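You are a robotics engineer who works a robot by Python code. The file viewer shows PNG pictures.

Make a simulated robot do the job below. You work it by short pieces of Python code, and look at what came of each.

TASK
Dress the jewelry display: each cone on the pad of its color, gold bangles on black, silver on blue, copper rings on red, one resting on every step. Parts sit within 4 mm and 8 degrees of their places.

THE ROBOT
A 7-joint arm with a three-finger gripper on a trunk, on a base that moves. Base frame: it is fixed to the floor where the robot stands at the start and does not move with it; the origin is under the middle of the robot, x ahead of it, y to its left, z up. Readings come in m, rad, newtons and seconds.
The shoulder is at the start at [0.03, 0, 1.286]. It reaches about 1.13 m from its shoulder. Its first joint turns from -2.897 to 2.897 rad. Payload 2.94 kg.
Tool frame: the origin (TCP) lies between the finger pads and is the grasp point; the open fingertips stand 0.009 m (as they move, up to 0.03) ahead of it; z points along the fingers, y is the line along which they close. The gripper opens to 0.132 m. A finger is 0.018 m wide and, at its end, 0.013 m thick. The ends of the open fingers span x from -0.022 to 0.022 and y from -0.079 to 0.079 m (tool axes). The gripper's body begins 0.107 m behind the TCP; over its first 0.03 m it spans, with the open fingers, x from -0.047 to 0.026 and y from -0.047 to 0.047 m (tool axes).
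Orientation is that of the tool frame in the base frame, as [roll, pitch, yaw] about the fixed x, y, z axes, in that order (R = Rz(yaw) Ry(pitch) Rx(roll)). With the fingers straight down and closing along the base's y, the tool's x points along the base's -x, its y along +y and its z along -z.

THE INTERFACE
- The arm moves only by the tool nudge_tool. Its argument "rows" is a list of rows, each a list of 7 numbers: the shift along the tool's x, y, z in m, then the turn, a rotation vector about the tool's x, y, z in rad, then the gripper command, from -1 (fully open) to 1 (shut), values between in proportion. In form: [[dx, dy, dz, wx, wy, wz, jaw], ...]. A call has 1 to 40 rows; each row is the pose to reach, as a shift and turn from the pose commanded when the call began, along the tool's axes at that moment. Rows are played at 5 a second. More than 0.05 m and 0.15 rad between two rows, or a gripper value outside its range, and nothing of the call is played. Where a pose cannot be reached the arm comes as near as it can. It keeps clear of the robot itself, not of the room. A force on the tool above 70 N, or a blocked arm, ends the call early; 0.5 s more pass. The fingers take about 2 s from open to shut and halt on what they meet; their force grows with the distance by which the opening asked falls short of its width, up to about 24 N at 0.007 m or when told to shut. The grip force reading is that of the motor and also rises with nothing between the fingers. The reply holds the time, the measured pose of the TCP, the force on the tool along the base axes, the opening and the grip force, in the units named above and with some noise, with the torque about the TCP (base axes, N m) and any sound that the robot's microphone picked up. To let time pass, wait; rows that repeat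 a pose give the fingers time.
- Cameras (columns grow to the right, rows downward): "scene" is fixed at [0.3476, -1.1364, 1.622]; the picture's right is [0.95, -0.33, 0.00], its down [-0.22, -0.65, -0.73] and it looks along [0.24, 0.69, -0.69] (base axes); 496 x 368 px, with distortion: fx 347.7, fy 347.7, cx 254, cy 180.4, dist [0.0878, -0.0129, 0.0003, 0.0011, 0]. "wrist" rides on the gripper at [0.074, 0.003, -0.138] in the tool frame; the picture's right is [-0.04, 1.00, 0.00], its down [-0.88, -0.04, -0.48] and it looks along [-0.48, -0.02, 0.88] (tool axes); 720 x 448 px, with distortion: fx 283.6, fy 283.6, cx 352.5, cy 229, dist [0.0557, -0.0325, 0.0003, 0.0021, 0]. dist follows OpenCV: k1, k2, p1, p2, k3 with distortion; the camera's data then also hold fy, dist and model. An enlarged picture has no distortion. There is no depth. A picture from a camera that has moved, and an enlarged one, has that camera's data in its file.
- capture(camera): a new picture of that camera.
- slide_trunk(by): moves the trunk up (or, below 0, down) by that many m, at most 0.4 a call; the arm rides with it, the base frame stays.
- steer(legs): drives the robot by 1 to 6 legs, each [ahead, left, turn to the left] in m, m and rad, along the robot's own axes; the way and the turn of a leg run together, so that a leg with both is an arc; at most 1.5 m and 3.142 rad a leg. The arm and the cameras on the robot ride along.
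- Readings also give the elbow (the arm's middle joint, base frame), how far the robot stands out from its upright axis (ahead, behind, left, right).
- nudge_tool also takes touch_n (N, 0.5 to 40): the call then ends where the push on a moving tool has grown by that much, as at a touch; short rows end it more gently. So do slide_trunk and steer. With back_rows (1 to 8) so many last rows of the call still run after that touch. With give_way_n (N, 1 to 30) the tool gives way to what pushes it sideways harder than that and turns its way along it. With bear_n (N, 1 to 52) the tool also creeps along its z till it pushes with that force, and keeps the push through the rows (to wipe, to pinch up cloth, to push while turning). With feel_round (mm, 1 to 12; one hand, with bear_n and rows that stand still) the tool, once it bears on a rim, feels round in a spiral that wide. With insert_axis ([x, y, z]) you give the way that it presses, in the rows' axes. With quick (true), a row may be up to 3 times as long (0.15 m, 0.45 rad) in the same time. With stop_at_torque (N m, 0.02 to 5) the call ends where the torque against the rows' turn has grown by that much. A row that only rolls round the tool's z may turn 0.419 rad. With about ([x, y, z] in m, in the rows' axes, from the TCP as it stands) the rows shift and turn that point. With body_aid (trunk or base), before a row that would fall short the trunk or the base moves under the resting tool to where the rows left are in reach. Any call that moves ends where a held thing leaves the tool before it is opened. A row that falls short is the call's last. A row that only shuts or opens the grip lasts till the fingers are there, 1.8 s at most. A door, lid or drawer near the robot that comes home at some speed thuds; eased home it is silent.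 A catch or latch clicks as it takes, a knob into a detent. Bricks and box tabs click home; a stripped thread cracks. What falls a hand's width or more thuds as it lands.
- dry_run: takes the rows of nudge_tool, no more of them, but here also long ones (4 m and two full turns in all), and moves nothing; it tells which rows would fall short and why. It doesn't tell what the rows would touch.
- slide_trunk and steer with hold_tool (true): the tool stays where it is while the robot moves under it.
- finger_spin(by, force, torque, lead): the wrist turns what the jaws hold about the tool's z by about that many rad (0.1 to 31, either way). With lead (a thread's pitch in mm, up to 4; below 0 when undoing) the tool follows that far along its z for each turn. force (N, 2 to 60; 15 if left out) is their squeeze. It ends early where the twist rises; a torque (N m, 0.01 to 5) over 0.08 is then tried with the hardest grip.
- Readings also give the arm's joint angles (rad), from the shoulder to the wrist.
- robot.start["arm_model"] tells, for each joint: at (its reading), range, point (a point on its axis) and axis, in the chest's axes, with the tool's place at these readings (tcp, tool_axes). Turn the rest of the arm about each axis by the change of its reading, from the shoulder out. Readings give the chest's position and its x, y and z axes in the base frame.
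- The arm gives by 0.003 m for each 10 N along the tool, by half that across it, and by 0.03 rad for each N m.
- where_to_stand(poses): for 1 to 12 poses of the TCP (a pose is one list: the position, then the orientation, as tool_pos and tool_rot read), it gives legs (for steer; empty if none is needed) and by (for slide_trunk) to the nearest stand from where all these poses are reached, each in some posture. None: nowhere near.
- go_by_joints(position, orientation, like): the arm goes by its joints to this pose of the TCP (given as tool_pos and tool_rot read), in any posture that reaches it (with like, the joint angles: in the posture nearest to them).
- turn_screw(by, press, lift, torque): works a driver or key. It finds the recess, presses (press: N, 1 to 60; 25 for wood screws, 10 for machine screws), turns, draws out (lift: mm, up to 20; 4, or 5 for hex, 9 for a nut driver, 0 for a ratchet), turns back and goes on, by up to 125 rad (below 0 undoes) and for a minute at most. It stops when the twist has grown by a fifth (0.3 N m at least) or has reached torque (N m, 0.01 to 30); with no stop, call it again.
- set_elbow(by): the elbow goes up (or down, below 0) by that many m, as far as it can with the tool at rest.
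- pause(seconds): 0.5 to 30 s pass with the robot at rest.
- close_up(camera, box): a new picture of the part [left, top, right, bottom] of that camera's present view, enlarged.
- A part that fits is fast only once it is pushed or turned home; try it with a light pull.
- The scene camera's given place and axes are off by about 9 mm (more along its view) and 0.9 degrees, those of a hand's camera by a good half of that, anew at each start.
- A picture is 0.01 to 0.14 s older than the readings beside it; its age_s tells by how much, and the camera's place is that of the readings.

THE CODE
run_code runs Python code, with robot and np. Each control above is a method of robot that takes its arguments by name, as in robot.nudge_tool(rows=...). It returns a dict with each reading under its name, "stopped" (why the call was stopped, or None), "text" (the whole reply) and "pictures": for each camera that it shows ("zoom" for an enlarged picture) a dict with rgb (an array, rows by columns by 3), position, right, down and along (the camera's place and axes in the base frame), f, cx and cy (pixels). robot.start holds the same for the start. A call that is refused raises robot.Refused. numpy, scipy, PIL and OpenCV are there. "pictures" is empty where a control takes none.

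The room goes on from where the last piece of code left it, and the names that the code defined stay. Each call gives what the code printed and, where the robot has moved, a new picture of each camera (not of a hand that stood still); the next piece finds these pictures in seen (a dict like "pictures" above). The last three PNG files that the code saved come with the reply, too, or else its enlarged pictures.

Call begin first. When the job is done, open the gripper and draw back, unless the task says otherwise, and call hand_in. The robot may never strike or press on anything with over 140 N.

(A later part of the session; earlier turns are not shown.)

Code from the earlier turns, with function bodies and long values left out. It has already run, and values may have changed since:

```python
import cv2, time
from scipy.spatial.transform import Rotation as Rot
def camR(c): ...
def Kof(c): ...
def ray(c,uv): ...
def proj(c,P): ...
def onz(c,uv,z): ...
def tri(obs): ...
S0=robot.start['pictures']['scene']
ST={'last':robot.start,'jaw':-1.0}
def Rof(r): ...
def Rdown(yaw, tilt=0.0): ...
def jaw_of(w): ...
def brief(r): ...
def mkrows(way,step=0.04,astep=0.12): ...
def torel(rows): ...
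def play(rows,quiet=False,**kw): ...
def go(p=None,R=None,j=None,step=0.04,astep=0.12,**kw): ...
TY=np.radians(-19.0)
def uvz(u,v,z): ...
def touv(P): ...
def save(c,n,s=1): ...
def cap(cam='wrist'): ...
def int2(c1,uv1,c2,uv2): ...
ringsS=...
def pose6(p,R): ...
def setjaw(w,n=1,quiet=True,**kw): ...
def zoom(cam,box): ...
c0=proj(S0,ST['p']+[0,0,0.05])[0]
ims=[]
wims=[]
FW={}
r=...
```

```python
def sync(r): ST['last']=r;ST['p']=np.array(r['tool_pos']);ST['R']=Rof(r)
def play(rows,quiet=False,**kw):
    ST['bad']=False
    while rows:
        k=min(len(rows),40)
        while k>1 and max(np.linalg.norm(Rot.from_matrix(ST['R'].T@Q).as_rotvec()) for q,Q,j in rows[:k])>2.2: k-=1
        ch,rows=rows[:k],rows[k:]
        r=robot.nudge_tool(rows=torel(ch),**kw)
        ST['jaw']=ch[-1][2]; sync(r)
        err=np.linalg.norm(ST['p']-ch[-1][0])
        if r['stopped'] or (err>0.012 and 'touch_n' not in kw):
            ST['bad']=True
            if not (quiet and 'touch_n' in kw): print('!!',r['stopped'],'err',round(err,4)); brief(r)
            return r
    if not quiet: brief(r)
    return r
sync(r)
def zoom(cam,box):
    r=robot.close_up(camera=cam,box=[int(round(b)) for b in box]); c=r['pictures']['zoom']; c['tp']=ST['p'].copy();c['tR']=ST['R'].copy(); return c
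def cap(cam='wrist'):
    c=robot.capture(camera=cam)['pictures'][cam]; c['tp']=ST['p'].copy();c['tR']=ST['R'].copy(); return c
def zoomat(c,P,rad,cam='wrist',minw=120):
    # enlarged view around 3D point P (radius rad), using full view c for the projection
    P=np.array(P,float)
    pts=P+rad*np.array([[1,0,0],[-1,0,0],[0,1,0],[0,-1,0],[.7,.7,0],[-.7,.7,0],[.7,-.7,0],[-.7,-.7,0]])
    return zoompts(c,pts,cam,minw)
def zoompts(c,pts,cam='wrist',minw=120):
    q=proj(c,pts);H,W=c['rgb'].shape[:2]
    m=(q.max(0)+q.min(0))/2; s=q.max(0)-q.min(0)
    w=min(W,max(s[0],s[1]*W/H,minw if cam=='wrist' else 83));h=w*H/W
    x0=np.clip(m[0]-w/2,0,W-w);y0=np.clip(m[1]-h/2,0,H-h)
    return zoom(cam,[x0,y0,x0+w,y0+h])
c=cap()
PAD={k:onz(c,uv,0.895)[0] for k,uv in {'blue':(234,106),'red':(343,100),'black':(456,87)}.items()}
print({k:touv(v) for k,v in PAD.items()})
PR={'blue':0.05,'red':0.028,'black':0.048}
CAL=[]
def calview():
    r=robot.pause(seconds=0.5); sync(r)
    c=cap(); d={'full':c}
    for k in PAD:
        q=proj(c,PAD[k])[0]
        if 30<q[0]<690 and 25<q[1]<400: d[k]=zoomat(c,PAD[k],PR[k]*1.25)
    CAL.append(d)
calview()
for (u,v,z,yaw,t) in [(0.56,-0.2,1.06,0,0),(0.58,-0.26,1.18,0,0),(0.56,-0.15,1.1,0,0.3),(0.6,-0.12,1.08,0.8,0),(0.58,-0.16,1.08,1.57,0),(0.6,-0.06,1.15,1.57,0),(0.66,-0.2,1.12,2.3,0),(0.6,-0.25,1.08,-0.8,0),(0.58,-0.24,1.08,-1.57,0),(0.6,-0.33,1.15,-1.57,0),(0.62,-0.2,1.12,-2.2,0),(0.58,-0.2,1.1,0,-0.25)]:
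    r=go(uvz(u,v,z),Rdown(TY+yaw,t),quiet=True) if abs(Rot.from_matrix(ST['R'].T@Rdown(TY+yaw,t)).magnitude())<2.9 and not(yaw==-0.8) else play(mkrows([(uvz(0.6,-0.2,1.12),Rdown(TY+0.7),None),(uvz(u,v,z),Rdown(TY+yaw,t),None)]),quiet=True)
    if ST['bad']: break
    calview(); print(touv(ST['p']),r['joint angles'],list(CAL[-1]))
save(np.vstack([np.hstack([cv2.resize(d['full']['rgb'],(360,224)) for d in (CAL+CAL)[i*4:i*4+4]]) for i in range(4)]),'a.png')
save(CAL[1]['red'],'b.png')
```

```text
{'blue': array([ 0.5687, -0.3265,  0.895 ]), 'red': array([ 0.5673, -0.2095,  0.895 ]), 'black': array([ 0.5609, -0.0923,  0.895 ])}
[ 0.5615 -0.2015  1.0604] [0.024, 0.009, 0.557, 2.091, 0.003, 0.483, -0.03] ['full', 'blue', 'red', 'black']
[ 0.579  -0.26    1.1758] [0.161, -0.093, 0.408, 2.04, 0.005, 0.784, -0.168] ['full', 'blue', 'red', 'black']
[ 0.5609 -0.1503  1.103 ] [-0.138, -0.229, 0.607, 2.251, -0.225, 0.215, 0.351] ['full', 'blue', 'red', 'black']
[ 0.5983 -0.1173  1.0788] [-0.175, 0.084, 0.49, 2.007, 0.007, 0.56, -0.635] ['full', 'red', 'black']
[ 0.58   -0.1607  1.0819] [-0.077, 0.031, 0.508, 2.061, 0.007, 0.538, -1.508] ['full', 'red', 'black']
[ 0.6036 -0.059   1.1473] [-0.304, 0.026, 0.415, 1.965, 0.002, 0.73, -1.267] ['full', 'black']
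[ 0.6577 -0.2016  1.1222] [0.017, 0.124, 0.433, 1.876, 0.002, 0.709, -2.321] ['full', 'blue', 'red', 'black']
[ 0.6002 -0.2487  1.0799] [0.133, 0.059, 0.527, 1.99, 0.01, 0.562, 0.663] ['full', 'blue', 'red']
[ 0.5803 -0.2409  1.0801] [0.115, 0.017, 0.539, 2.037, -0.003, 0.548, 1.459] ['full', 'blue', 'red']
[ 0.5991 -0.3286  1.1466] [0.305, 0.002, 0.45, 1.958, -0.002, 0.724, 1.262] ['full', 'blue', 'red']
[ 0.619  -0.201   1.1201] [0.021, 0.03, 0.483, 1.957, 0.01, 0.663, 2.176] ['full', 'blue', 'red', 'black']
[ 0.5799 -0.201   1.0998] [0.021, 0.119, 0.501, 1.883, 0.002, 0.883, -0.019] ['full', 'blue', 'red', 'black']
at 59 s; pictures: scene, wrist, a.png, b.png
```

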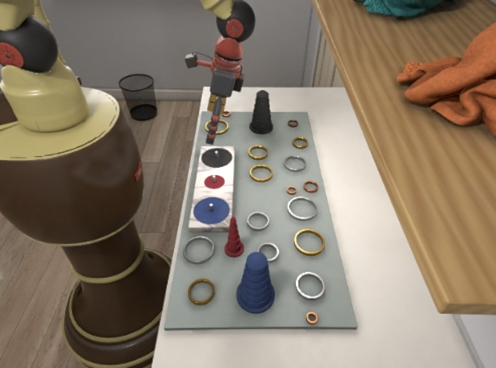

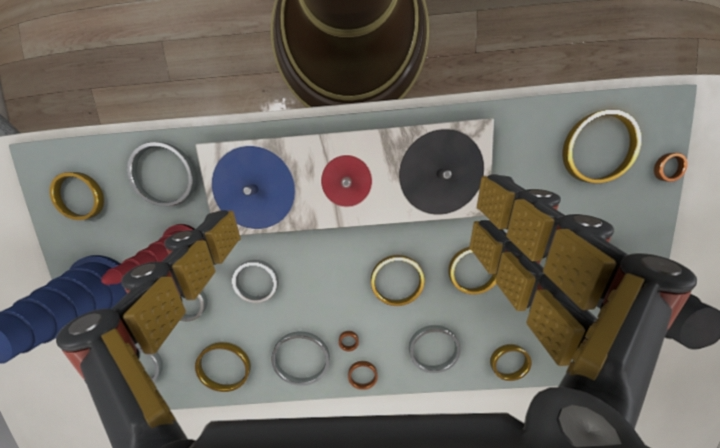

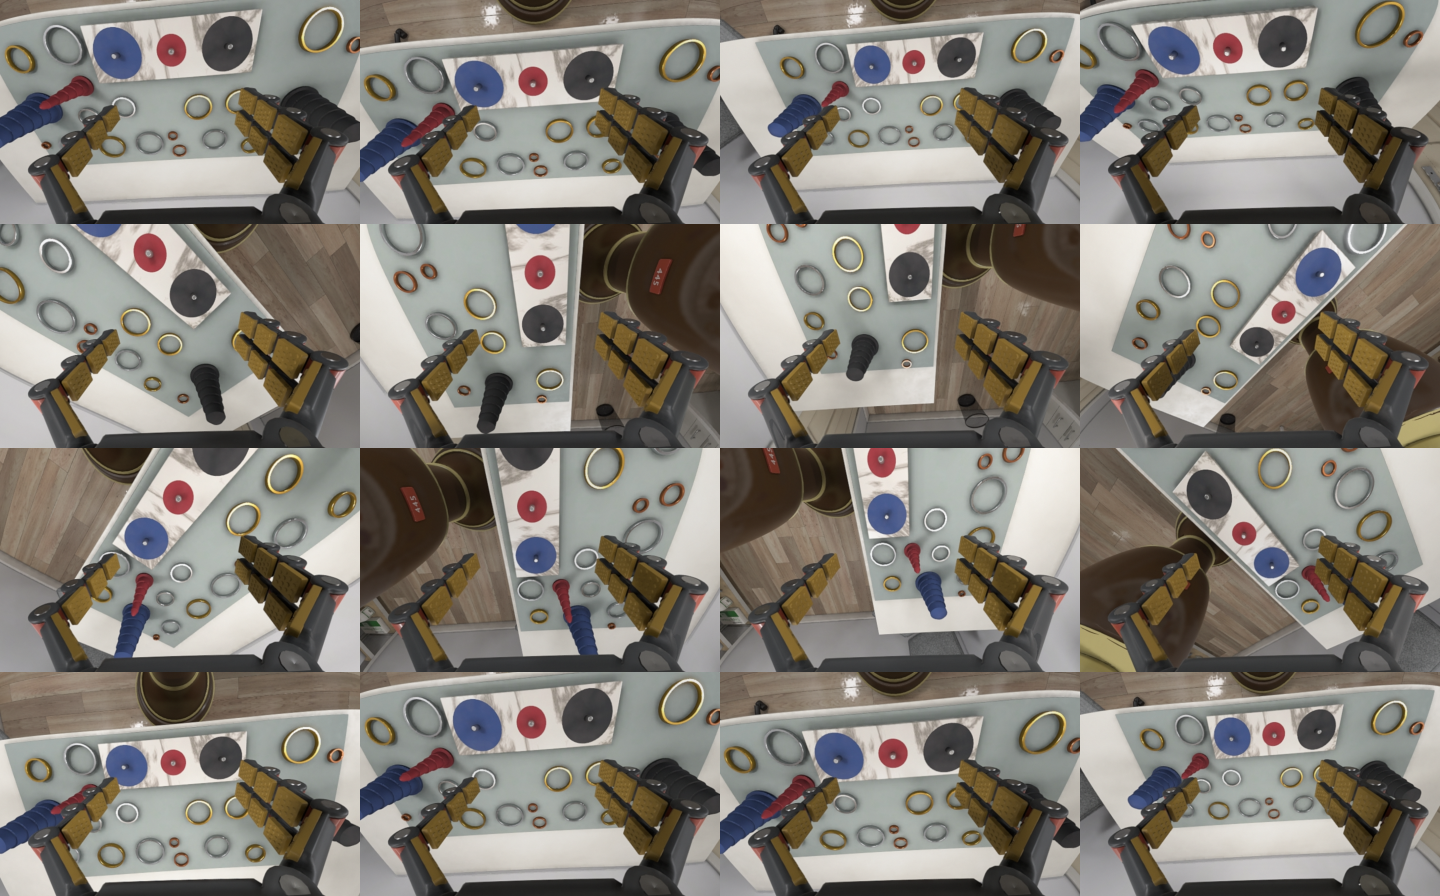

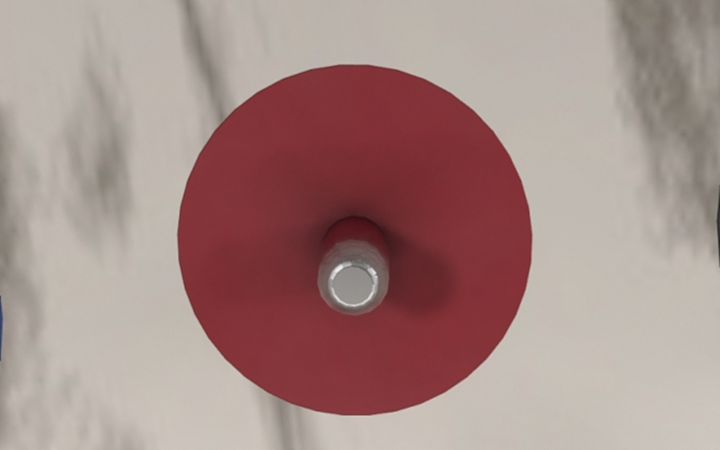

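```python
from scipy.optimize import least_squares
from scipy import ndimage as ndi
def discpts(c,k):
    im=c['rgb'].astype(np.float32);R_,G_,B_=im[...,0],im[...,1],im[...,2]
    if k=='red': m=(R_>1.6*G_)
    elif k=='blue': m=(B_>1.4*R_)
    else: m=(im.max(2)<80)&(im.max(2)-im.min(2)<18)
    m=ndi.binary_fill_holes(ndi.binary_opening(m,iterations=2))
    lab,n=ndi.label(m); q=proj(c,PAD[k])[0].astype(int)
    ids=[i+1 for i in range(n)]; 
    sz=[((lab==i).sum()/(1+ (np.linalg.norm(np.array(ndi.center_of_mass(lab==i))[::-1]-q)/40)**2)) for i in ids]
    m=lab==ids[int(np.argmax(sz))]
    cn=max(cv2.findContours(m.astype(np.uint8),cv2.RETR_EXTERNAL,cv2.CHAIN_APPROX_NONE)[0],key=len)[:,0].astype(float)
    cn=cn[::max(1,len(cn)//90)]
    H,W=m.shape; cn=cn[(cn[:,0]>5)&(cn[:,0]<W-6)&(cn[:,1]>5)&(cn[:,1]<H-6)]
    cen=cn.mean(0); nn=cn-cen; nn/=np.linalg.norm(nn,axis=1)[:,None]
    g=ndi.gaussian_filter(G_,0.7); s=np.arange(-4,4.01,0.25)
    P=cn[:,None]+nn[:,None]*s[None,:,None]
    pr=ndi.map_coordinates(g,[P[...,1],P[...,0]],order=1,mode='nearest')
    d=np.gradient(pr,axis=1); d=np.clip(d,0,None)**3
    off=(d*s).sum(1)/(d.sum(1)+1e-9)
    ok=(pr[:,-1]-pr[:,0])>35
    return (cn+nn*off[:,None])[ok]
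OBS=[(i,k,d[k],discpts(d[k],k)) for i,d in enumerate(CAL) for k in PAD if k in d]
# nominal mount
Ms=[d['full']['tR'].T@camR(d['full']) for d in CAL]; Ts=[d['full']['tR'].T@(d['full']['position']-d['full']['tp']) for d in CAL]
M0=Rot.from_matrix(Ms).mean().as_matrix();T0=np.mean(Ts,0);print(M0,T0,np.std(Ts,0),np.std(Rot.from_matrix([M0.T@m for m in Ms]).as_rotvec(),0))
def fixcam(c,he):
    c=dict(c); Rt=camR(c)@M0.T   # tool orientation from the (finer) camera axes
    Rt=Rot.from_matrix(Rt).as_matrix()
    tp=c['position']-Rt@T0
    R=Rt@M0@Rot.from_rotvec(he[3:6]).as_matrix()
    c['position']=tp+Rt@(T0+he[:3]);c['right'],c['down'],c['along']=R.T;c['tR']=Rt;c['tp']=tp
    return c
keys=list(PAD)
def res(x,ret=False):
    out=[]
    for i,k,c,pts in OBS:
        j=keys.index(k);cc=fixcam(c,x[:6]);P=onz(cc,pts,x[15])
        out.append((np.linalg.norm(P[:,:2]-x[6+3*j:8+3*j],axis=1)-x[8+3*j])*1000)
    return out if ret else np.concatenate(out)
x0=np.r_[np.zeros(6),*[[*PAD[k][:2],PR[k]] for k in keys],0.895]
s=least_squares(res,x0,loss='soft_l1',f_scale=0.2,x_scale=0.001)
print(s.x, np.median(abs(s.fun)))
for (i,k,c,pts),o in zip(OBS,res(s.x,True)):
    P=onz(fixcam(c,s.x[:6]),pts,s.x[15])[:,:2];j=keys.index(k)
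    f=least_squares(lambda y:(np.linalg.norm(P-y[:2],axis=1)-y[2])*1000,s.x[6+3*j:9+3*j],loss='soft_l1',f_scale=0.1)
    print(i,k,len(pts),((f.x-s.x[6+3*j:9+3*j])*1000).round(2),np.median(abs(f.fun)).round(3))
```

```text
[[-0.0436 -0.8787 -0.4754]
 [ 0.9991 -0.0386 -0.0202]
 [-0.0006 -0.4758  0.8796]] [ 0.074   0.0032 -0.1371] [0.0008 0.0012 0.0009] [0.001  0.0015 0.0009]
[-0.0013  0.0008  0.0005 -0.0016 -0.0046  0.005   0.4366 -0.4948  0.0512  0.4715 -0.3844  0.0315  0.5061 -0.2744  0.051   0.8966] 0.3685236750792034
0 blue 96 [ 0.07  0.4  -0.12] 0.044
0 red 96 [ 0.01  0.13 -0.06] 0.027
0 black 94 [-0.01 -0.26 -0.19] 0.038
1 blue 89 [-0.09 -1.03  0.31] 0.08
1 red 91 [-0.03 -0.47  0.15] 0.035
1 black 55 [ 0.   -0.3   0.05] 0.044
2 blue 97 [ 0.13  1.44 -0.16] 0.042
2 red 99 [ 0.03  0.96 -0.11] 0.026
2 black 86 [ 0.17  0.48 -0.2 ] 0.042
3 blue 91 [-0.58 -0.71 -0.01] 0.071
3 red 92 [-0.56 -0.89 -0.03] 0.035
3 black 86 [-0.43 -1.18 -0.16] 0.046
4 red 94 [-0.42  0.72 -0.  ] 0.029
4 black 95 [-0.18  0.57 -0.03] 0.046
5 red 92 [ 0.03  0.09 -0.04] 0.024
5 black 95 [0.38 0.13 0.12] 0.074
6 black 89 [-0.47 -0.56 -0.02] 0.037
7 blue 97 [ 0.94  0.01 -0.34] 0.047
7 red 100 [ 0.5  -0.52 -0.06] 0.025
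7 black 92 [ 0.43 -0.19  0.17] 0.059
8 blue 96 [-0.17 -0.14  0.04] 0.06
8 red 91 [-0.03 -0.2  -0.01] 0.024
9 blue 91 [ 2.25  1.08 -0.37] 0.069
9 red 95 [ 2.02  0.2  -0.24] 0.023
10 blue 91 [-0.12 -0.99 -0.04] 0.045
10 red 74 [-0.04 -1.3   0.02] 0.025
11 blue 94 [-0.67  0.36 -0.08] 0.054
11 red 91 [-0.65 -0.05  0.03] 0.028
11 black 97 [-0.33  0.06  0.08] 0.045
12 blue 86 [0.04 0.16 0.17] 0.052
12 red 97 [0.02 0.51 0.09] 0.024
12 black 83 [0.08 0.69 0.04] 0.036
at 59 s; pictures: none, as the robot has not moved
```

```python
for d in CAL[:4]+CAL[9:10]:
    for k,c in d.items(): print(k,c['tR'].T@(c['position']-c['tp']),Rot.from_matrix(M0.T@c['tR'].T@camR(c)).as_rotvec(),c['age_s'])
fixcam_A=fixcam
def fixcam(c,he):
    c=dict(c); Rt=c['tR'];tp=c['tp']
    R=Rt@M0@Rot.from_rotvec(he[3:6]).as_matrix()
    c['position']=tp+Rt@(T0+he[:3]);c['right'],c['down'],c['along']=R.T
    return c
s=least_squares(res,x0,loss='soft_l1',f_scale=0.2,x_scale=0.001)
print(s.x, np.median(abs(s.fun)))
for (i,k,c,pts),o in zip(OBS,res(s.x,True)):
    P=onz(fixcam(c,s.x[:6]),pts,s.x[15])[:,:2];j=keys.index(k)
    f=least_squares(lambda y:(np.linalg.norm(P-y[:2],axis=1)-y[2])*1000,s.x[6+3*j:9+3*j],loss='soft_l1',f_scale=0.1)
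    print(i,k,len(pts),((f.x-s.x[6+3*j:9+3*j])*1000).round(2),np.median(abs(f.fun)).round(3))
```

```text
full [ 0.0731  0.0022 -0.1355] [0.0017 0.0011 0.0007] 0.045
blue [ 0.0731  0.0022 -0.1355] [0.0017 0.0011 0.0007] 0.045
red [ 0.0731  0.0022 -0.1355] [0.0017 0.0011 0.0007] 0.045
black [ 0.0731  0.0022 -0.1355] [0.0017 0.0011 0.0007] 0.045
full [ 0.0757  0.0023 -0.1381] [-0.0019 -0.0022 -0.0014] 0.028
blue [ 0.0757  0.0023 -0.1381] [-0.0019 -0.0022 -0.0014] 0.028
red [ 0.0757  0.0023 -0.1381] [-0.0019 -0.0022 -0.0014] 0.028
black [ 0.0757  0.0023 -0.1381] [-0.0019 -0.0022 -0.0014] 0.028
full [ 0.0744  0.0058 -0.1375] [ 0.0001 -0.0011  0.0001] 0.048
blue [ 0.0744  0.0058 -0.1375] [ 0.0001 -0.0011  0.0001] 0.048
red [ 0.0744  0.0058 -0.1375] [ 0.0001 -0.0011  0.0001] 0.048
black [ 0.0744  0.0058 -0.1375] [ 0.0001 -0.0011  0.0001] 0.048
full [ 0.0742  0.0017 -0.1369] [ 0.001  -0.0012 -0.0005] 0.034
blue [ 0.0742  0.0017 -0.1369] [ 0.001  -0.0012 -0.0005] 0.034
red [ 0.0742  0.0017 -0.1369] [ 0.001  -0.0012 -0.0005] 0.034
black [ 0.0742  0.0017 -0.1369] [ 0.001  -0.0012 -0.0005] 0.034
full [ 0.0743  0.003  -0.1351] [0.0003 0.0032 0.0002] 0.048
blue [ 0.0743  0.003  -0.1351] [0.0003 0.0032 0.0002] 0.048
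red [ 0.0743  0.003  -0.1351] [0.0003 0.0032 0.0002] 0.048
[-0.0023 -0.0042  0.002   0.0009  0.0076  0.0103  0.4373 -0.4941  0.0509  0.4721 -0.3845  0.0315  0.5069 -0.2747  0.051   0.8958] 0.3267037293660721
0 blue 96 [-0.41  0.04 -0.01] 0.05
0 red 96 [-0.54  0.21  0.09] 0.029
0 black 94 [-0.61  0.78  0.29] 0.054
1 blue 89 [ 0.57  0.62 -0.23] 0.065
1 red 91 [ 0.57  0.19 -0.01] 0.024
1 black 55 [0.74 0.37 0.19] 0.072
2 blue 97 [-0.48 -0.4  -0.15] 0.044
2 red 99 [-0.61 -0.59 -0.04] 0.025
2 black 86 [-0.46 -0.33  0.14] 0.068
3 blue 91 [ 0.87  1.14 -0.3 ] 0.08
3 red 92 [ 0.52  0.46 -0.09] 0.031
3 black 86 [0.35 0.39 0.04] 0.059
4 red 94 [ 0.   -0.79 -0.1 ] 0.031
4 black 95 [-0.35 -0.98 -0.1 ] 0.039
5 red 92 [-0.07  0.23  0.08] 0.022
5 black 95 [-0.22  0.54  0.13] 0.049
6 black 89 [ 0.32 -1.34 -0.15] 0.034
7 blue 97 [ 0.31 -0.1   0.22] 0.055
7 red 100 [0.38 0.12 0.04] 0.035
7 black 92 [0.27 0.07 0.02] 0.069
8 blue 96 [-0.18  0.51 -0.05] 0.053
8 red 91 [-0.21  0.37 -0.  ] 0.023
9 blue 91 [-0.2  -0.25  0.1 ] 0.067
9 red 95 [-0.32 -0.06 -0.05] 0.025
10 blue 91 [ 1.57 -1.14  0.04] 0.045
10 red 74 [ 1.32 -1.08 -0.02] 0.024
11 blue 94 [-0.24 -0.39  0.2 ] 0.078
11 red 91 [-0.23 -0.01 -0.02] 0.027
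11 black 97 [-0.28 -0.16 -0.26] 0.049
12 blue 86 [ 0.14  0.21 -0.18] 0.045
12 red 97 [ 0.12 -0.12 -0.03] 0.024
12 black 83 [ 0.24 -0.02  0.1 ] 0.056
at 59 s; pictures: none, as the robot has not moved
```

```python
HEB=s.x[:6].copy();XB=s.x.copy()
r=go(uvz(0.57,-0.2,1.04),Rdown(TY),quiet=True)
r=robot.pause(seconds=0.5);sync(r)
cref=cap(); 
def redcen(c,ref):
    cc=dict(c); 
    for k in ('position','right','down','along'): cc[k]=ref[k]
    P=onz(cc,discpts(c,'red'),0.896)[:,:2]
    f=least_squares(lambda y:(np.linalg.norm(P-y[:2],axis=1)-y[2])*1000,[*P.mean(0),0.03],loss='soft_l1',f_scale=0.1).x
    dz=(ref['position'][2]-0.896)*(0.0315/f[2]-1)
    cen=ref['position']+(np.array([f[0],f[1],0.896])-ref['position'])*0.0315/f[2]
    return cen
z0=zoomat(cref,PAD['red'],0.04);c0=redcen(z0,cref);p0=ST['p'].copy();R0=ST['R'].copy();cmd=np.zeros(3)
def raw(d,n=1,**kw):
    d=ST['R'].T@np.array(d,float)
    r=robot.nudge_tool(rows=[[*map(float,d),0,0,0,ST['jaw']]]*n,**kw);sync(r);return r
for d in [(0,0,0),(0,0,0),(1,0,0),(1,0,0),(1,0,0),(-1,0,0),(-1,0,0),(0,1,0),(0,1,0),(0,1,0),(0,-1,0),(0,-1,0),(0,0,-5),(0,0,-5),(0,0,5),(0,0,5),(0,0,0)]:
    d=uvz(*d)/1000;cmd+=d;r=raw(d,2)
    z=zoomat(cref,PAD['red'],0.04)
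    vis=-(redcen(z,cref)-c0)
    # predicted apparent shift from each source
    def app(c,cr): 
        q=camR(c).T@(c0-c['position']); return -(camR(cr)@q+cr['position']-c0)
    print('cmd',(touv(cmd)*1000).round(1),'tool',(touv(ST['p']-p0)*1000).round(1),'vis',(touv(vis)*1000).round(2),'predTool',(touv(app(fixcam(z,np.zeros(6)),fixcam(cref,np.zeros(6))))*1000).round(1),'predCam',(touv(app(z,cref))*1000).round(1),(Rot.from_matrix(ST['R']@R0.T).as_rotvec()*1000).round(0))
```

```text
cmd [0. 0. 0.] tool [-0.2  0.   0.1] vis [-0.21 -0.01  0.07] predTool [-0.2  0.   0.1] predCam [-0.2 -0.  -0. ] [0. 0. 0.]
cmd [0. 0. 0.] tool [-0.1  0.1  0.1] vis [-0.17 -0.01  0.05] predTool [-0.1  0.1  0.1] predCam [-0.2 -0.   0. ] [0. 0. 0.]
cmd [1. 0. 0.] tool [ 2.   0.3 -0.9] vis [0.98 0.84 0.7 ] predTool [ 2.   0.3 -0.9] predCam [1.7 0.3 0.2] [0. 0. 0.]
cmd [2. 0. 0.] tool [ 2.1  0.2 -1.4] vis [1.1  0.83 0.14] predTool [ 2.1  0.2 -1.4] predCam [ 1.7 -0.7 -0.7] [0. 0. 0.]
cmd [3. 0. 0.] tool [3.9 1.9 1. ] vis [2.34 0.7  0.63] predTool [3.9 1.9 1. ] predCam [ 2.   1.2 -0.6] [0. 0. 0.]
cmd [2. 0. 0.] tool [0.7 0.7 0.3] vis [0.96 0.5  1.16] predTool [0.7 0.7 0.3] predCam [ 0.5 -0.9  0.6] [0. 0. 0.]
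cmd [1. 0. 0.] tool [0.4 1.3 0.7] vis [0.27 0.34 1.03] predTool [0.4 1.3 0.7] predCam [ 0.9 -0.2  0.4] [0. 0. 0.]
cmd [1. 1. 0.] tool [0.2 1.  0.1] vis [0.35 1.11 0.66] predTool [0.2 1.  0.1] predCam [ 1.6  0.3 -0.3] [0. 0. 0.]
cmd [1. 2. 0.] tool [1.  2.1 0.6] vis [0.54 2.04 0.73] predTool [1.  2.1 0.6] predCam [1.  0.5 0.1] [0. 0. 0.]
cmd [1. 3. 0.] tool [-0.2  2.9 -0.5] vis [0.72 2.77 0.27] predTool [-0.2  2.9 -0.5] predCam [1.1 2.1 0.1] [0. 0. 0.]
cmd [1. 2. 0.] tool [2.4 2.1 1.1] vis [2.05 1.89 0.88] predTool [2.4 2.1 1.1] predCam [ 2.5  1.  -0.8] [0. 0. 0.]
cmd [1. 1. 0.] tool [1.6 1.8 0.5] vis [1.24 0.58 0.85] predTool [1.6 1.8 0.5] predCam [ 3.2 -0.3  0.7] [0. 0. 0.]
cmd [ 1.  1. -5.] tool [ 0.8  1.6 -3.1] vis [ 1.41  0.44 -3.64] predTool [ 0.8  1.6 -3.1] predCam [ 2.4 -0.1 -4.3] [0. 0. 0.]
cmd [  1.   1. -10.] tool [ 0.8  0.7 -9.5] vis [ 1.02  0.25 -8.8 ] predTool [ 0.8  0.7 -9.5] predCam [ 2.5 -1.  -8.2] [0. 0. 0.]
cmd [ 1.  1. -5.] tool [ 1.6  1.8 -3.8] vis [ 2.12  1.16 -3.52] predTool [ 1.9  1.8 -3.8] predCam [ 1.   0.4 -4.7] [-1. -2.  0.]
cmd [1. 1. 0.] tool [1.2 0.8 0.6] vis [1.18 1.01 1.36] predTool [1.2 0.8 0.6] predCam [ 0.6 -0.5  1.3] [0. 0. 0.]
cmd [1. 1. 0.] tool [1.  0.9 0.7] vis [1.17 1.01 1.42] predTool [1.  0.9 0.7] predCam [ 0.5 -0.5  1.5] [0. 0. 0.]
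at 71 s; pictures: scene, wrist, 163_zoom.png, 165_zoom.png, 167_zoom.png
```

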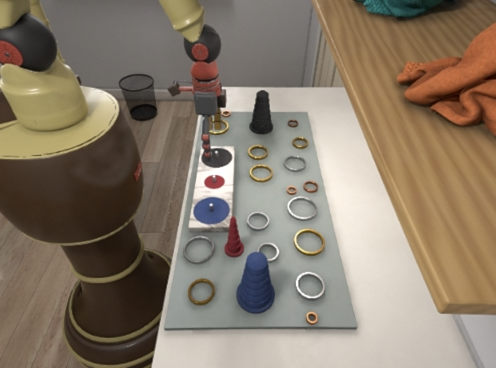

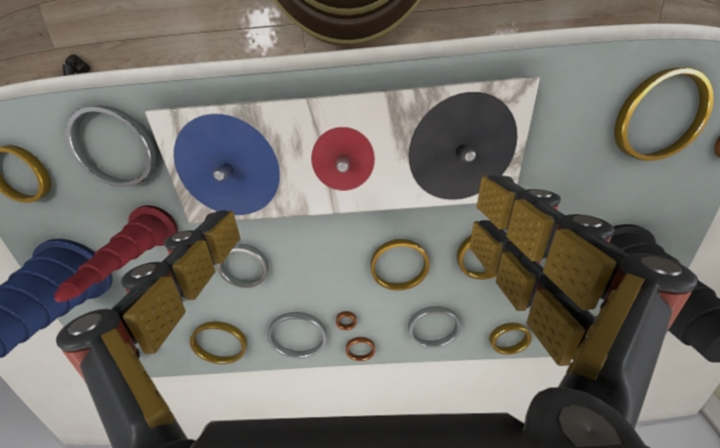

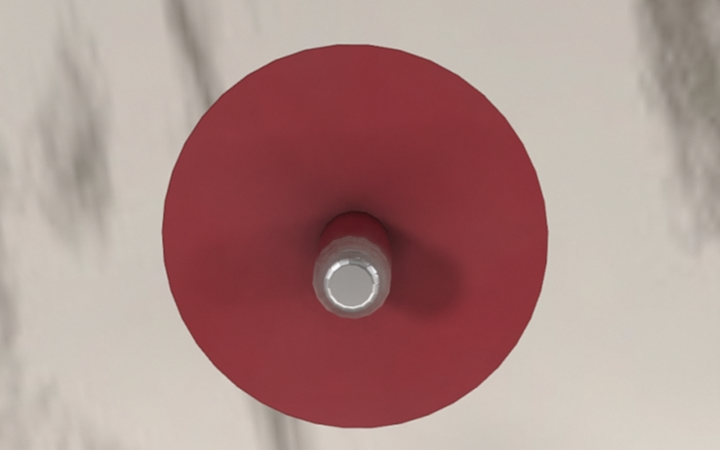

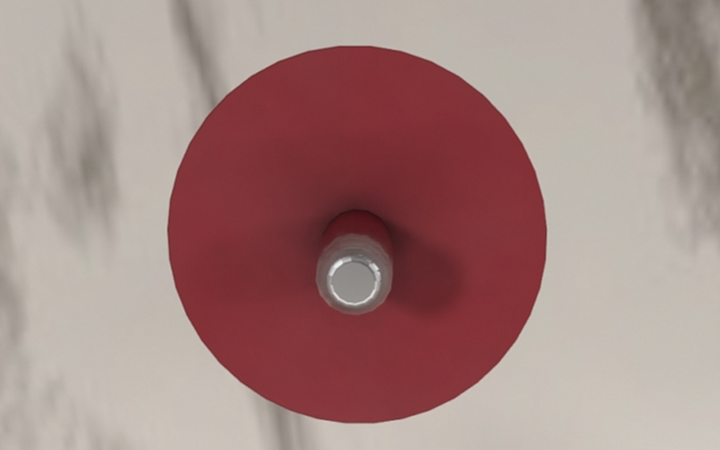

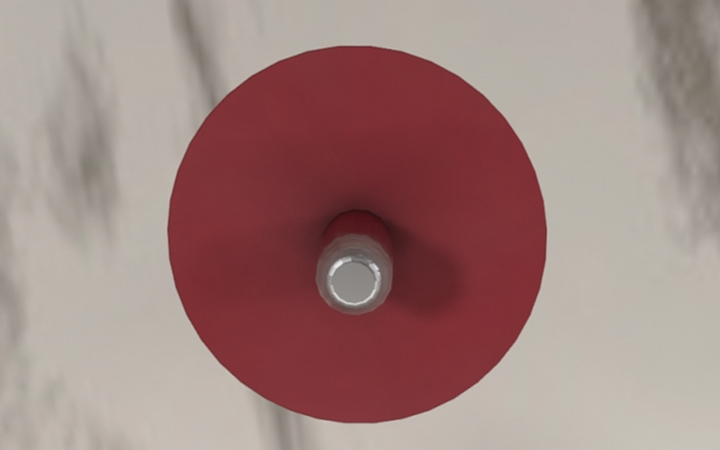

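```python
def avgpose(c):
    # fuse tool reading and camera data (nominal mount)
    Rc=Rot.from_matrix(camR(c)@M0.T); Rt=Rot.from_matrix(c['tR'])
    Rm=Rot.concatenate([Rc,Rt]).mean().as_matrix()
    pc=c['position']-Rc.as_matrix()@T0
    return 0.35*pc+0.65*c['tp'],Rm
def setcam(c,tp,Rt,he):
    c=dict(c);R=Rt@M0@Rot.from_rotvec(he[3:6]).as_matrix()
    c['position']=tp+Rt@(T0+he[:3]);c['right'],c['down'],c['along']=R.T;c['tp']=tp;c['tR']=Rt
    return c
AP=[avgpose(d['full']) for d in CAL]
def nrm(c,pts):
    return ray(c,pts)@camR(c)
OBN=[(i,keys.index(k),nrm(c,pts)) for i,k,c,pts in OBS]
def res2(x):
    out=[]
    for i,j,n in OBN:
        e=x[16+6*i:22+6*i];tp=AP[i][0]+e[:3];Rt=Rot.from_rotvec(e[3:]).as_matrix()@AP[i][1]
        R=Rt@M0@Rot.from_rotvec(x[3:6]).as_matrix();p=tp+Rt@(T0+x[:3]);v=n@R.T
        P=p+v*((x[15]-p[2])/v[:,2])[:,None]
        e=(np.linalg.norm(P[:,:2]-x[6+3*j:8+3*j],axis=1)-x[8+3*j])/0.00015
        out.append(np.sign(e)*np.sqrt(2*(np.sqrt(1+e*e)-1)))
    E=x[16:].reshape(-1,6)
    out+= [(E[:,:3]/0.0006).ravel(),(E[:,3:]/0.0012).ravel(),x[:3]/0.004]
    return np.concatenate(out)
s2=least_squares(res2,np.r_[XB,np.zeros(6*len(CAL))],x_scale=0.001)
cov=np.linalg.inv(s2.jac.T@s2.jac)
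print(s2.x[:16]);print(np.sqrt(np.diag(cov))[:16]);print((s2.x[16:].reshape(-1,6)*1000).round(1)); print(np.median(abs(s2.fun)))
```

```text
[-0.0031 -0.0016  0.0011  0.0026  0.0011  0.0061  0.4376 -0.4942  0.0508  0.4721 -0.3847  0.0314  0.5066 -0.2751  0.0508  0.8971]
[0.0003 0.0002 0.0015 0.0005 0.0012 0.0019 0.0003 0.0004 0.0001 0.0002 0.0002 0.0001 0.0003 0.0003 0.0001 0.0016]
[[ 0.3 -0.4 -0.6 -0.2 -0.8 -0.6]
 [-0.3 -0.2 -0.3  0.3 -0.1  0.1]
 [ 0.7  0.5  0.4 -1.1 -0.1  0.4]
 [ 0.  -0.1  0.2 -0.1 -0.2  0. ]
 [ 0.  -0.3  0.4  0.9 -0.2 -0.3]
 [ 0.1 -0.5 -0.4 -0.4  0.3  0.2]
 [-0.3  0.5  0.5  0.5  0.4 -0.1]
 [-0.6  0.2  0.1 -0.5 -0.4 -0.4]
 [ 0.3 -0.1 -0.2  0.2 -0.2  1.1]
 [-0.3 -0.1  0.8  1.2 -0.3 -0.3]
 [-0.3  1.1 -0.5  0.3  0.2 -0.2]
 [ 0.6 -0.2 -0.2  0.3  0.5 -0.1]
 [-0.1 -0.3 -0.2  0.  -0.  -0.1]]
0.2284448124305663
at 71 s; pictures: none, as the robot has not moved
```

```python
HE=s2.x[:6].copy();ZP=s2.x[15]
PAD={k:np.array([*s2.x[6+3*j:8+3*j],ZP]) for j,k in enumerate(keys)};PR={k:s2.x[8+3*j] for j,k in enumerate(keys)}
def fin(c,cam):
    c['tp']=np.array(ST['last']['tool_pos']);c['tR']=Rof(ST['last'])
    if cam!='wrist': return c
    raw_=dict(c); tp,Rt=avgpose(c); c=setcam(c,tp,Rt,HE); c['raw']={k:v for k,v in raw_.items() if k!='rgb'}; return c
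def zoom(cam,box): return fin(robot.close_up(camera=cam,box=[int(round(b)) for b in box])['pictures']['zoom'],cam)
def cap(cam='wrist'): return fin(robot.capture(camera=cam)['pictures'][cam],cam)
CF=[setcam(d['full'],AP[i][0]+s2.x[16+6*i:19+6*i],Rot.from_rotvec(s2.x[19+6*i:22+6*i]).as_matrix()@AP[i][1],HE) for i,d in enumerate(CAL)]
print({k:touv(v) for k,v in PAD.items()})
for nm,uv in [('red',(233.5,248)),('blue',(255.5,294)),('black',(261,126))]: print(nm,touv(onz(S0,uv,0.882)))
CONE={'red':uvz(0.64,-0.43,0.877),'blue':uvz(0.70,-0.56,0.877),'black':uvz(0.735,0.105,0.877)}
def lookpose(P,dist,yaw,tilt):
    R=Rdown(TY+yaw,tilt); ax=R@M0@np.array([0,-0.25,1.]);ax/=np.linalg.norm(ax)
    return P-ax*dist-R@T0,R
CV={k:[] for k in CONE}
def cview(k,yaw,tilt,dist=0.33):
    p,R=lookpose(CONE[k]+[0,0,0.06],dist,yaw,tilt); print(k,touv(p))
    if p[2]<1.03: print('low');return
    play(mkrows([([*ST['p'][:2],max(ST['p'][2],1.08)],None,None),([*p[:2],max(p[2],1.08)],R,None),(p,R,None)]),quiet=True)
    sync(robot.pause(seconds=0.5));c=cap();b=CONE[k];rr=0.035 if k=='red' else 0.06
    pts=np.vstack([b+[rr*np.cos(a),rr*np.sin(a),0] for a in np.arange(8)*np.pi/4]+[b+[rr*.6*np.cos(a),rr*.6*np.sin(a),0.14] for a in np.arange(8)*np.pi/4])
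    CV[k].append(zoompts(c,pts));CV[k][-1]['full']=c
cview('red',-0.5,0.45);cview('blue',-0.3,0.4);cview('black',0.5,0.4)
save(CV['red'][0],'a.png',1.5);save(CV['blue'][0],'b.png',1.5);save(CV['black'][0],'c.png',1.5)
```

```text
{'blue': array([ 0.5747, -0.3248,  0.8971]), 'red': array([ 0.5716, -0.21  ,  0.8971]), 'black': array([ 0.5685, -0.0952,  0.8971])}
red [[ 0.6468 -0.4317  0.882 ]]
blue [[ 0.7025 -0.5576  0.882 ]]
black [[0.726  0.1123 0.882 ]]
red [ 0.5642 -0.3883  1.098 ]
blue [ 0.6252 -0.5366  1.1021]
black [0.6661 0.0676 1.1021]
!! None err 0.0293
t 82.2 pos [0.6379, -0.1787, 1.1005] rot [3.133, 0.404, -3.007] F [0.0, 0.8, 0.8] T [0.0, 0.04, 0.01] w 0.1323 ff 0.0 stop None
at 83 s; pictures: scene, wrist, a.png, b.png, c.png
```

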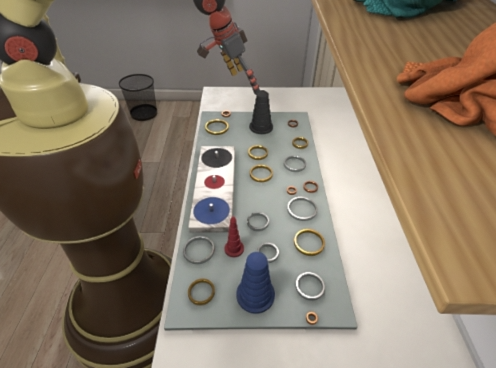

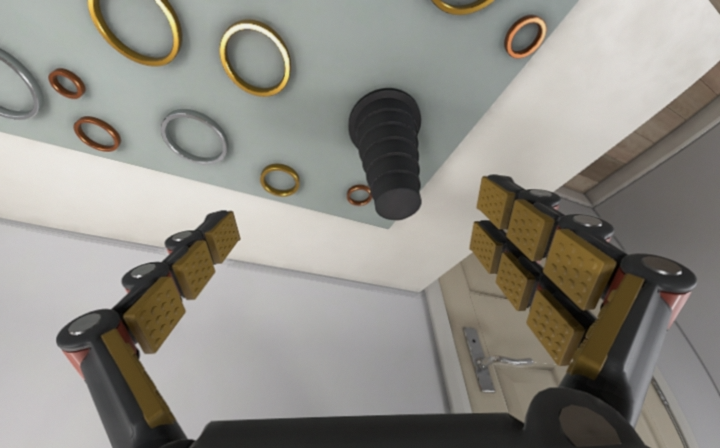

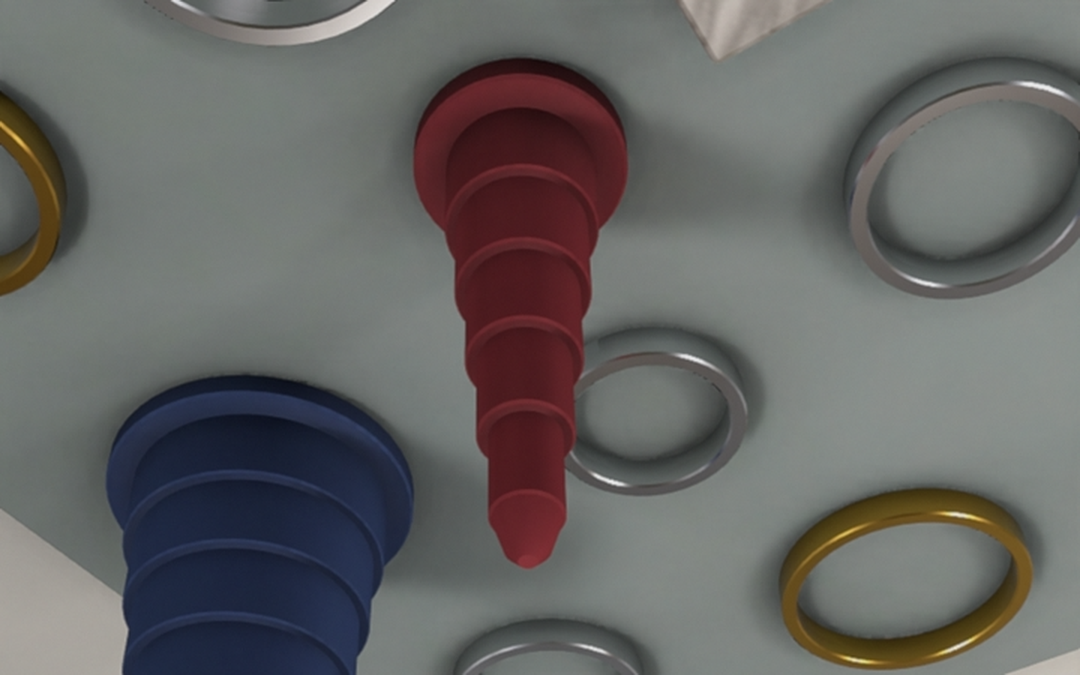

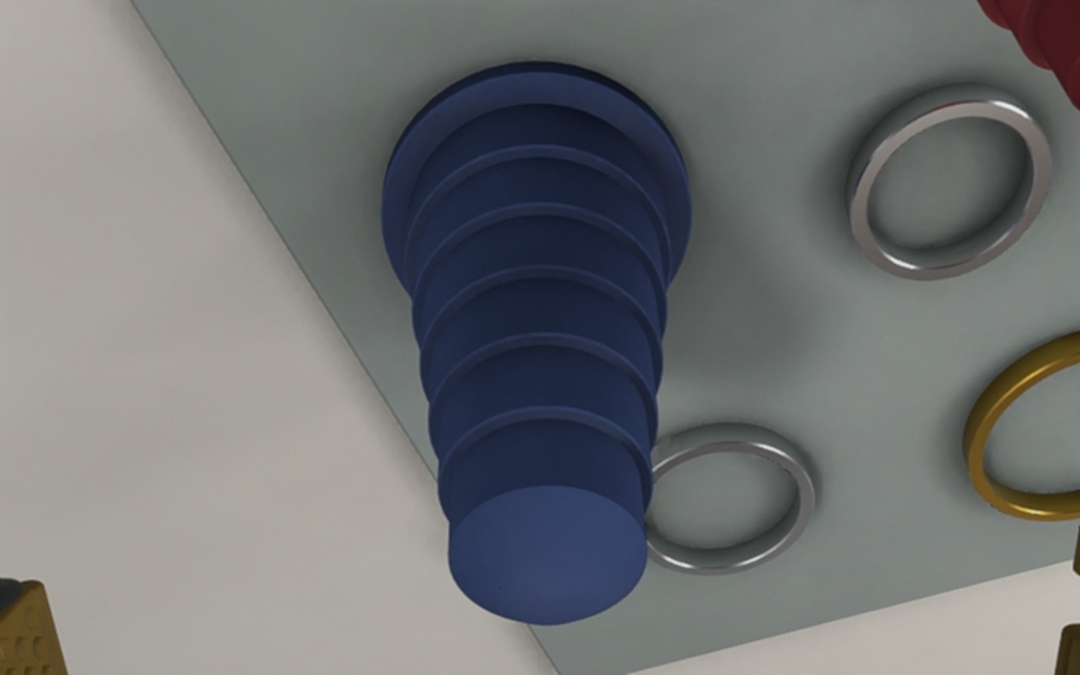

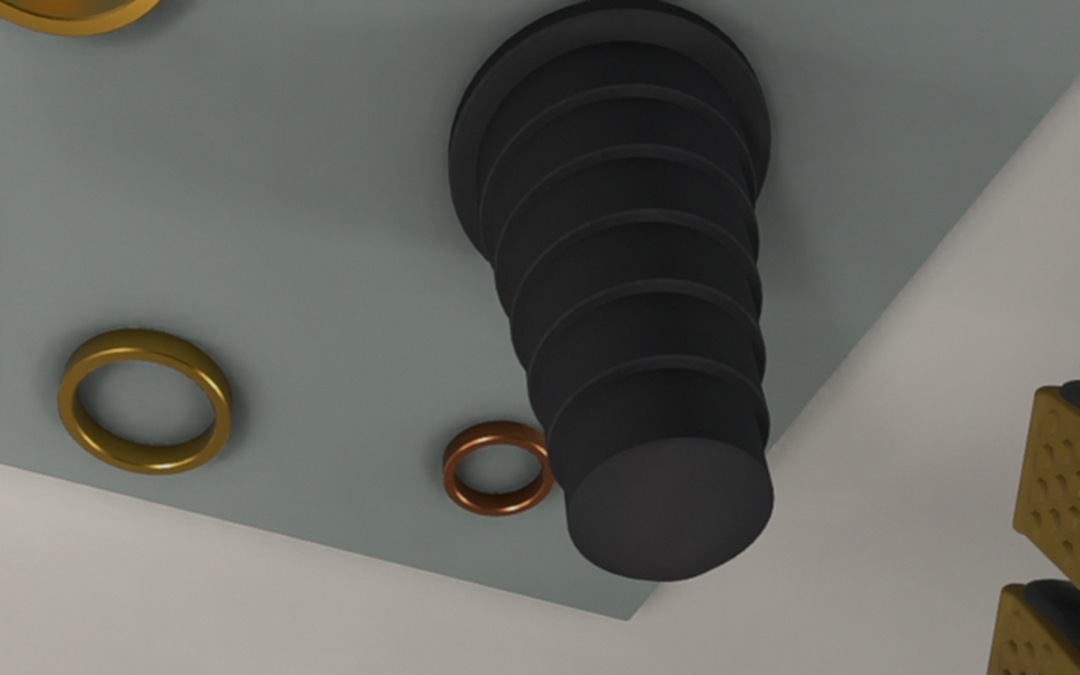

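```python
print(ST['last']['text']); print(touv(ST['p']))
# rough profile from picked points (pictures saved at 1.5x): near-edge of each shoulder, plus side extremes
def circ(cen,r,n=90,R=None):
    a=np.arange(n)*2*np.pi/n; d=np.c_[np.cos(a),np.sin(a),0*a]*r
    return np.array(cen)+(d if R is None else d@R.T)
def draw(c,curves,col=(0,255,0),s=1.5,im=None):
    if im is None: im=cv2.resize(c['rgb'],None,fx=s,fy=s,interpolation=cv2.INTER_CUBIC)
    for P in curves:
        q=(proj(c,P)+0.5)*s-0.5
        for a in q: cv2.circle(im,(int(round(a[0]*8)),int(round(a[1]*8))),7,col,-1,cv2.LINE_AA,3)
    return im
def fitcirc_pts(c,pts,z):
    P=onz(c,np.array(pts)/1.5,z)[:,:2]
    return least_squares(lambda y:np.linalg.norm(P-y[:2],axis=1)-y[2],[*P.mean(0),0.03]).x
for k,pts in [('red',[(414,165),(627,155),(520,72),(440,105),(603,103)]),('blue',[(382,210),(691,205),(537,71),(425,115),(650,116)]),('black',[(452,160),(769,135),(615,8),(500,60),(730,52)])]:
    f=fitcirc_pts(CV[k][0],pts,0.884);print(k,f,touv([f[0],f[1],0])); CONE[k][:2]=f[:2]
def axisfit(c,cen,near,side):
    # shoulder circle through picked points: solve r,z
    def rs(y):
        P=onz(c,np.array([near]+side)/1.5,y[1])[:,:2]; return np.linalg.norm(P-cen[:2],axis=1)-y[0]
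    return least_squares(rs,[0.02,0.93],x_scale=0.01).x
for k,L in {'red':[((522,165),[(446,230),(598,226)]),((524,238),[(455,295),(591,292)]),((525,316),[(465,360),(584,358)]),((526,399),[(477,435),(575,432)]),((527,489),[(489,514),(566,512)])],
 'blue':[((538,144),[(405,270),(671,268)]),((540,202),[(412,315),(667,310)]),((541,266),[(420,370),(662,362)]),((543,333),[(429,425),(658,420)]),((546,406),[(439,488),(652,482)]),((548,486),[(449,550),(647,545)])],
 'black':[((628,85),[(481,220),(755,195)]),((635,143),[(495,270),(758,245)]),((645,209),[(510,320),(762,300)]),((655,279),[(527,378),(765,358)]),((665,355),[(546,440),(769,422)]),((678,437),[(566,510),(773,492)])]}.items():
    print(k,np.array([axisfit(CV[k][0],CONE[k],a,b) for a,b in L]).T)
```

```text
t: 82.7
tool_pos: [0.639, -0.1762, 1.0999]
tool_rot: [3.133, 0.403, -3.007]
ft_force: [-0.2, 1.0, 0.7]
mean force: [0.18, 0.13, 0.32]
wrist_torque: [0.01, -0.01, 0.02]
grip_width: 0.1323
finger_force: 0.0
joint angles: [-0.435, 0.468, -0.159, 2.363, -2.791, -0.065, 2.761]
elbow: [0.3069, -0.2141, 1.6989]
trunk travel left (down, up): [-0.363, 0.177]
robot x, y, heading: [0.0687, -0.2279, -0.334]
stands out: [0.566, 0.293, 0.316, 0.27]
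chest position: [0.0768, -0.2267, 1.2991]
chest axes: [[0.945, -0.327, -0.004], [0.327, 0.945, -0.0026], [0.0046, 0.0011, 1.0]]
[0.6616 0.0414 1.0999]
red [ 0.4632 -0.6195  0.025 ] [ 0.6397 -0.4349  0.    ]
blue [ 0.4768 -0.7579  0.0441] [ 0.6976 -0.5614  0.    ]
black [ 0.7099 -0.1255  0.0434] [0.7121 0.1124 0.    ]
red [[0.0171 0.0147 0.0326 0.0291 0.0268]
 [0.9067 0.9285 0.9095 0.939  0.9663]]
blue [[0.0365 0.0335 0.0304 0.0275 0.0244 0.0395]
 [0.9065 0.9283 0.9505 0.972  0.9934 0.9715]]
black [[0.036  0.0332 0.0304 0.0274 0.0246 0.0217]
 [0.907  0.9279 0.9502 0.9718 0.9934 1.0148]]
at 83 s; pictures: none, as the robot has not moved
```

```python
r=play(mkrows([(uvz(0.60,0.0,1.17),None,None),(uvz(0.53,-0.1,1.2),Rdown(TY+0.2,0.1),None)]));print(r['joint angles'],r['elbow'])
try:
    p=uvz(0.53,-0.12,1.2);r=robot.go_by_joints(position=[*map(float,p)],orientation=pose6(p,Rdown(TY))[3:],like=[-0.15,-0.15,0.4,2.1,0,0.8,0.15]);sync(r);print(r['text'])
except robot.Refused as e: print(e)
```

```text
!! None err 0.1638
t 84.2 pos [0.5969, -0.1891, 1.1346] rot [3.129, 0.402, -3.007] F [0.8, 0.5, 0.4] T [0.01, 0.0, -0.01] w 0.1323 ff 0.0 stop None
[-0.414, 0.337, -0.168, 2.461, -2.831, -0.11, 2.784] [0.2491, -0.2278, 1.722]
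t: 89.5
tool_pos: [0.4612, -0.2862, 1.1998]
tool_rot: [3.14, -0.003, 2.81]
ft_force: [0.1, 0.5, 0.5]
wrist_torque: [0.01, 0.0, -0.02]
grip_width: 0.1323
finger_force: 0.0
joint angles: [-0.199, 0.091, -0.19, 2.449, 0.005, 0.789, 0.192]
elbow: [0.1408, -0.2421, 1.734]
trunk travel left (down, up): [-0.363, 0.177]
robot x, y, heading: [0.0687, -0.2279, -0.334]
stands out: [0.448, 0.293, 0.27, 0.27]
chest position: [0.0739, -0.2275, 1.2811]
chest axes: [[0.945, -0.3271, -0.0027], [0.3271, 0.945, -0.0014], [0.003, 0.0004, 1.0]]
at 89 s; pictures: scene, wrist
```

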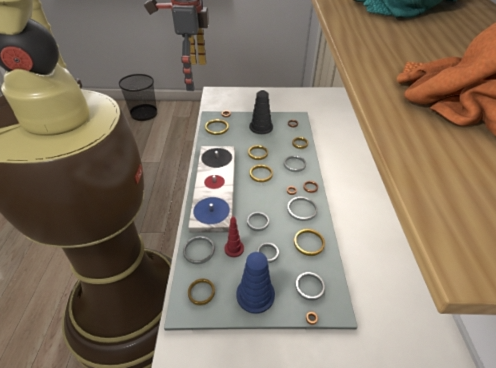

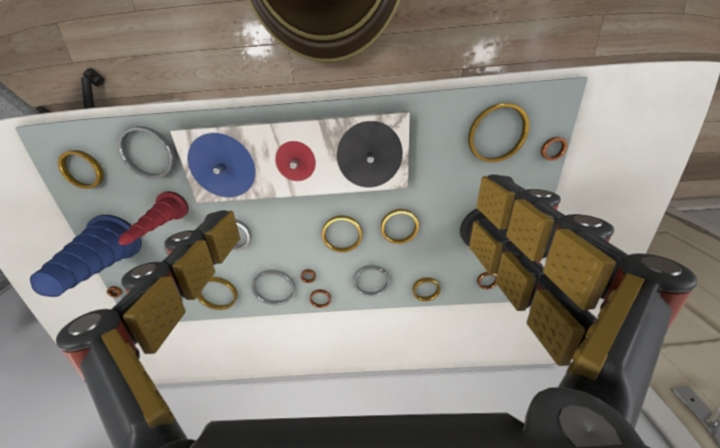

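```python
r=go(uvz(0.62,-0.15,1.1),Rdown(TY));print(r['joint angles'],r['elbow'])
r=robot.set_elbow(by=-0.05);sync(r);print(r['joint angles'],r['elbow'],r['stopped'])
RING={k:onz(S0,uv,0.882)[0] for k,uv in ringsS.items()}
RV={k:[] for k in RING}
def survey(u,v,z,yaw,names):
    r=go(uvz(u,v,z),Rdown(TY+yaw),quiet=True); sync(robot.pause(seconds=0.5)); c=cap()
    print(touv(ST['p']),r['joint angles'],r['elbow'])
    for k in names:
        zc=zoomat(c,RING[k],0.03 if k[0]=='c' else 0.06); RV[k].append(zc)
    return c
survey(0.68,-0.2,1.07,0,['c3','c4','s1','s2','g2','g3','s3'])
survey(0.70,-0.44,1.08,0,['s4','g5','s6'])
survey(0.60,-0.50,1.08,0,['g6','s5'])
survey(0.70,-0.62,1.08,0.0,['c5'])
survey(0.70,0.02,1.08,0.0,['g4','c2'])
survey(0.60,0.13,1.08,0.0,['g1','c1'])
def sheet(ims,n=4,w=360,labels=None):
    ims=[cv2.resize(i,(w,int(w*0.625)),interpolation=cv2.INTER_AREA) for i in ims]
    if labels:
        for i,l in zip(ims,labels): cv2.putText(i,l,(4,16),0,0.55,(255,255,0),1,cv2.LINE_AA)
    while len(ims)%n: ims.append(ims[0]*0)
    return np.vstack([np.hstack(ims[i:i+n]) for i in range(0,len(ims),n)])
save(sheet([RV[k][0]['rgb'] for k in RING],labels=list(RING)),'a.png')
```

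```text
t 91.4 pos [0.539, -0.3435, 1.0991] rot [3.14, -0.003, 2.81] F [0.7, 0.0, -0.2] T [0.01, -0.01, -0.01] w 0.1323 ff 0.1 stop None
[-0.098, 0.38, -0.096, 2.272, 0.005, 0.581, 0.091] [0.2794, -0.2806, 1.6885]
[-0.098, 0.356, -0.108, 2.269, 0.005, 0.623, 0.091] [0.2691, -0.2804, 1.679] None
[ 0.6813 -0.199   1.0718] [0.01, 0.485, -0.096, 2.124, -0.003, 0.621, -0.009] [0.3107, -0.3147, 1.6535]
[ 0.6984 -0.4409  1.0787] [0.436, 0.586, -0.089, 1.901, 0.0, 0.737, -0.438] [0.2909, -0.4218, 1.6248]
[ 0.5975 -0.5004  1.0801] [0.625, 0.469, -0.042, 2.042, 0.005, 0.668, -0.63] [0.234, -0.4286, 1.6498]
[ 0.6998 -0.6224  1.08  ] [0.684, 0.768, -0.106, 1.58, 0.003, 0.897, -0.688] [0.2687, -0.5129, 1.5769]
[0.7049 0.0235 1.0785] [-0.389, 0.501, 0.065, 1.836, -0.007, 0.738, 0.393] [0.3624, -0.2245, 1.628]
[0.5994 0.1305 1.0768] [-0.649, 0.414, 0.106, 1.939, -0.007, 0.679, 0.654] [0.3251, -0.1643, 1.6422]
at 109 s; pictures: scene, wrist, a.png
```

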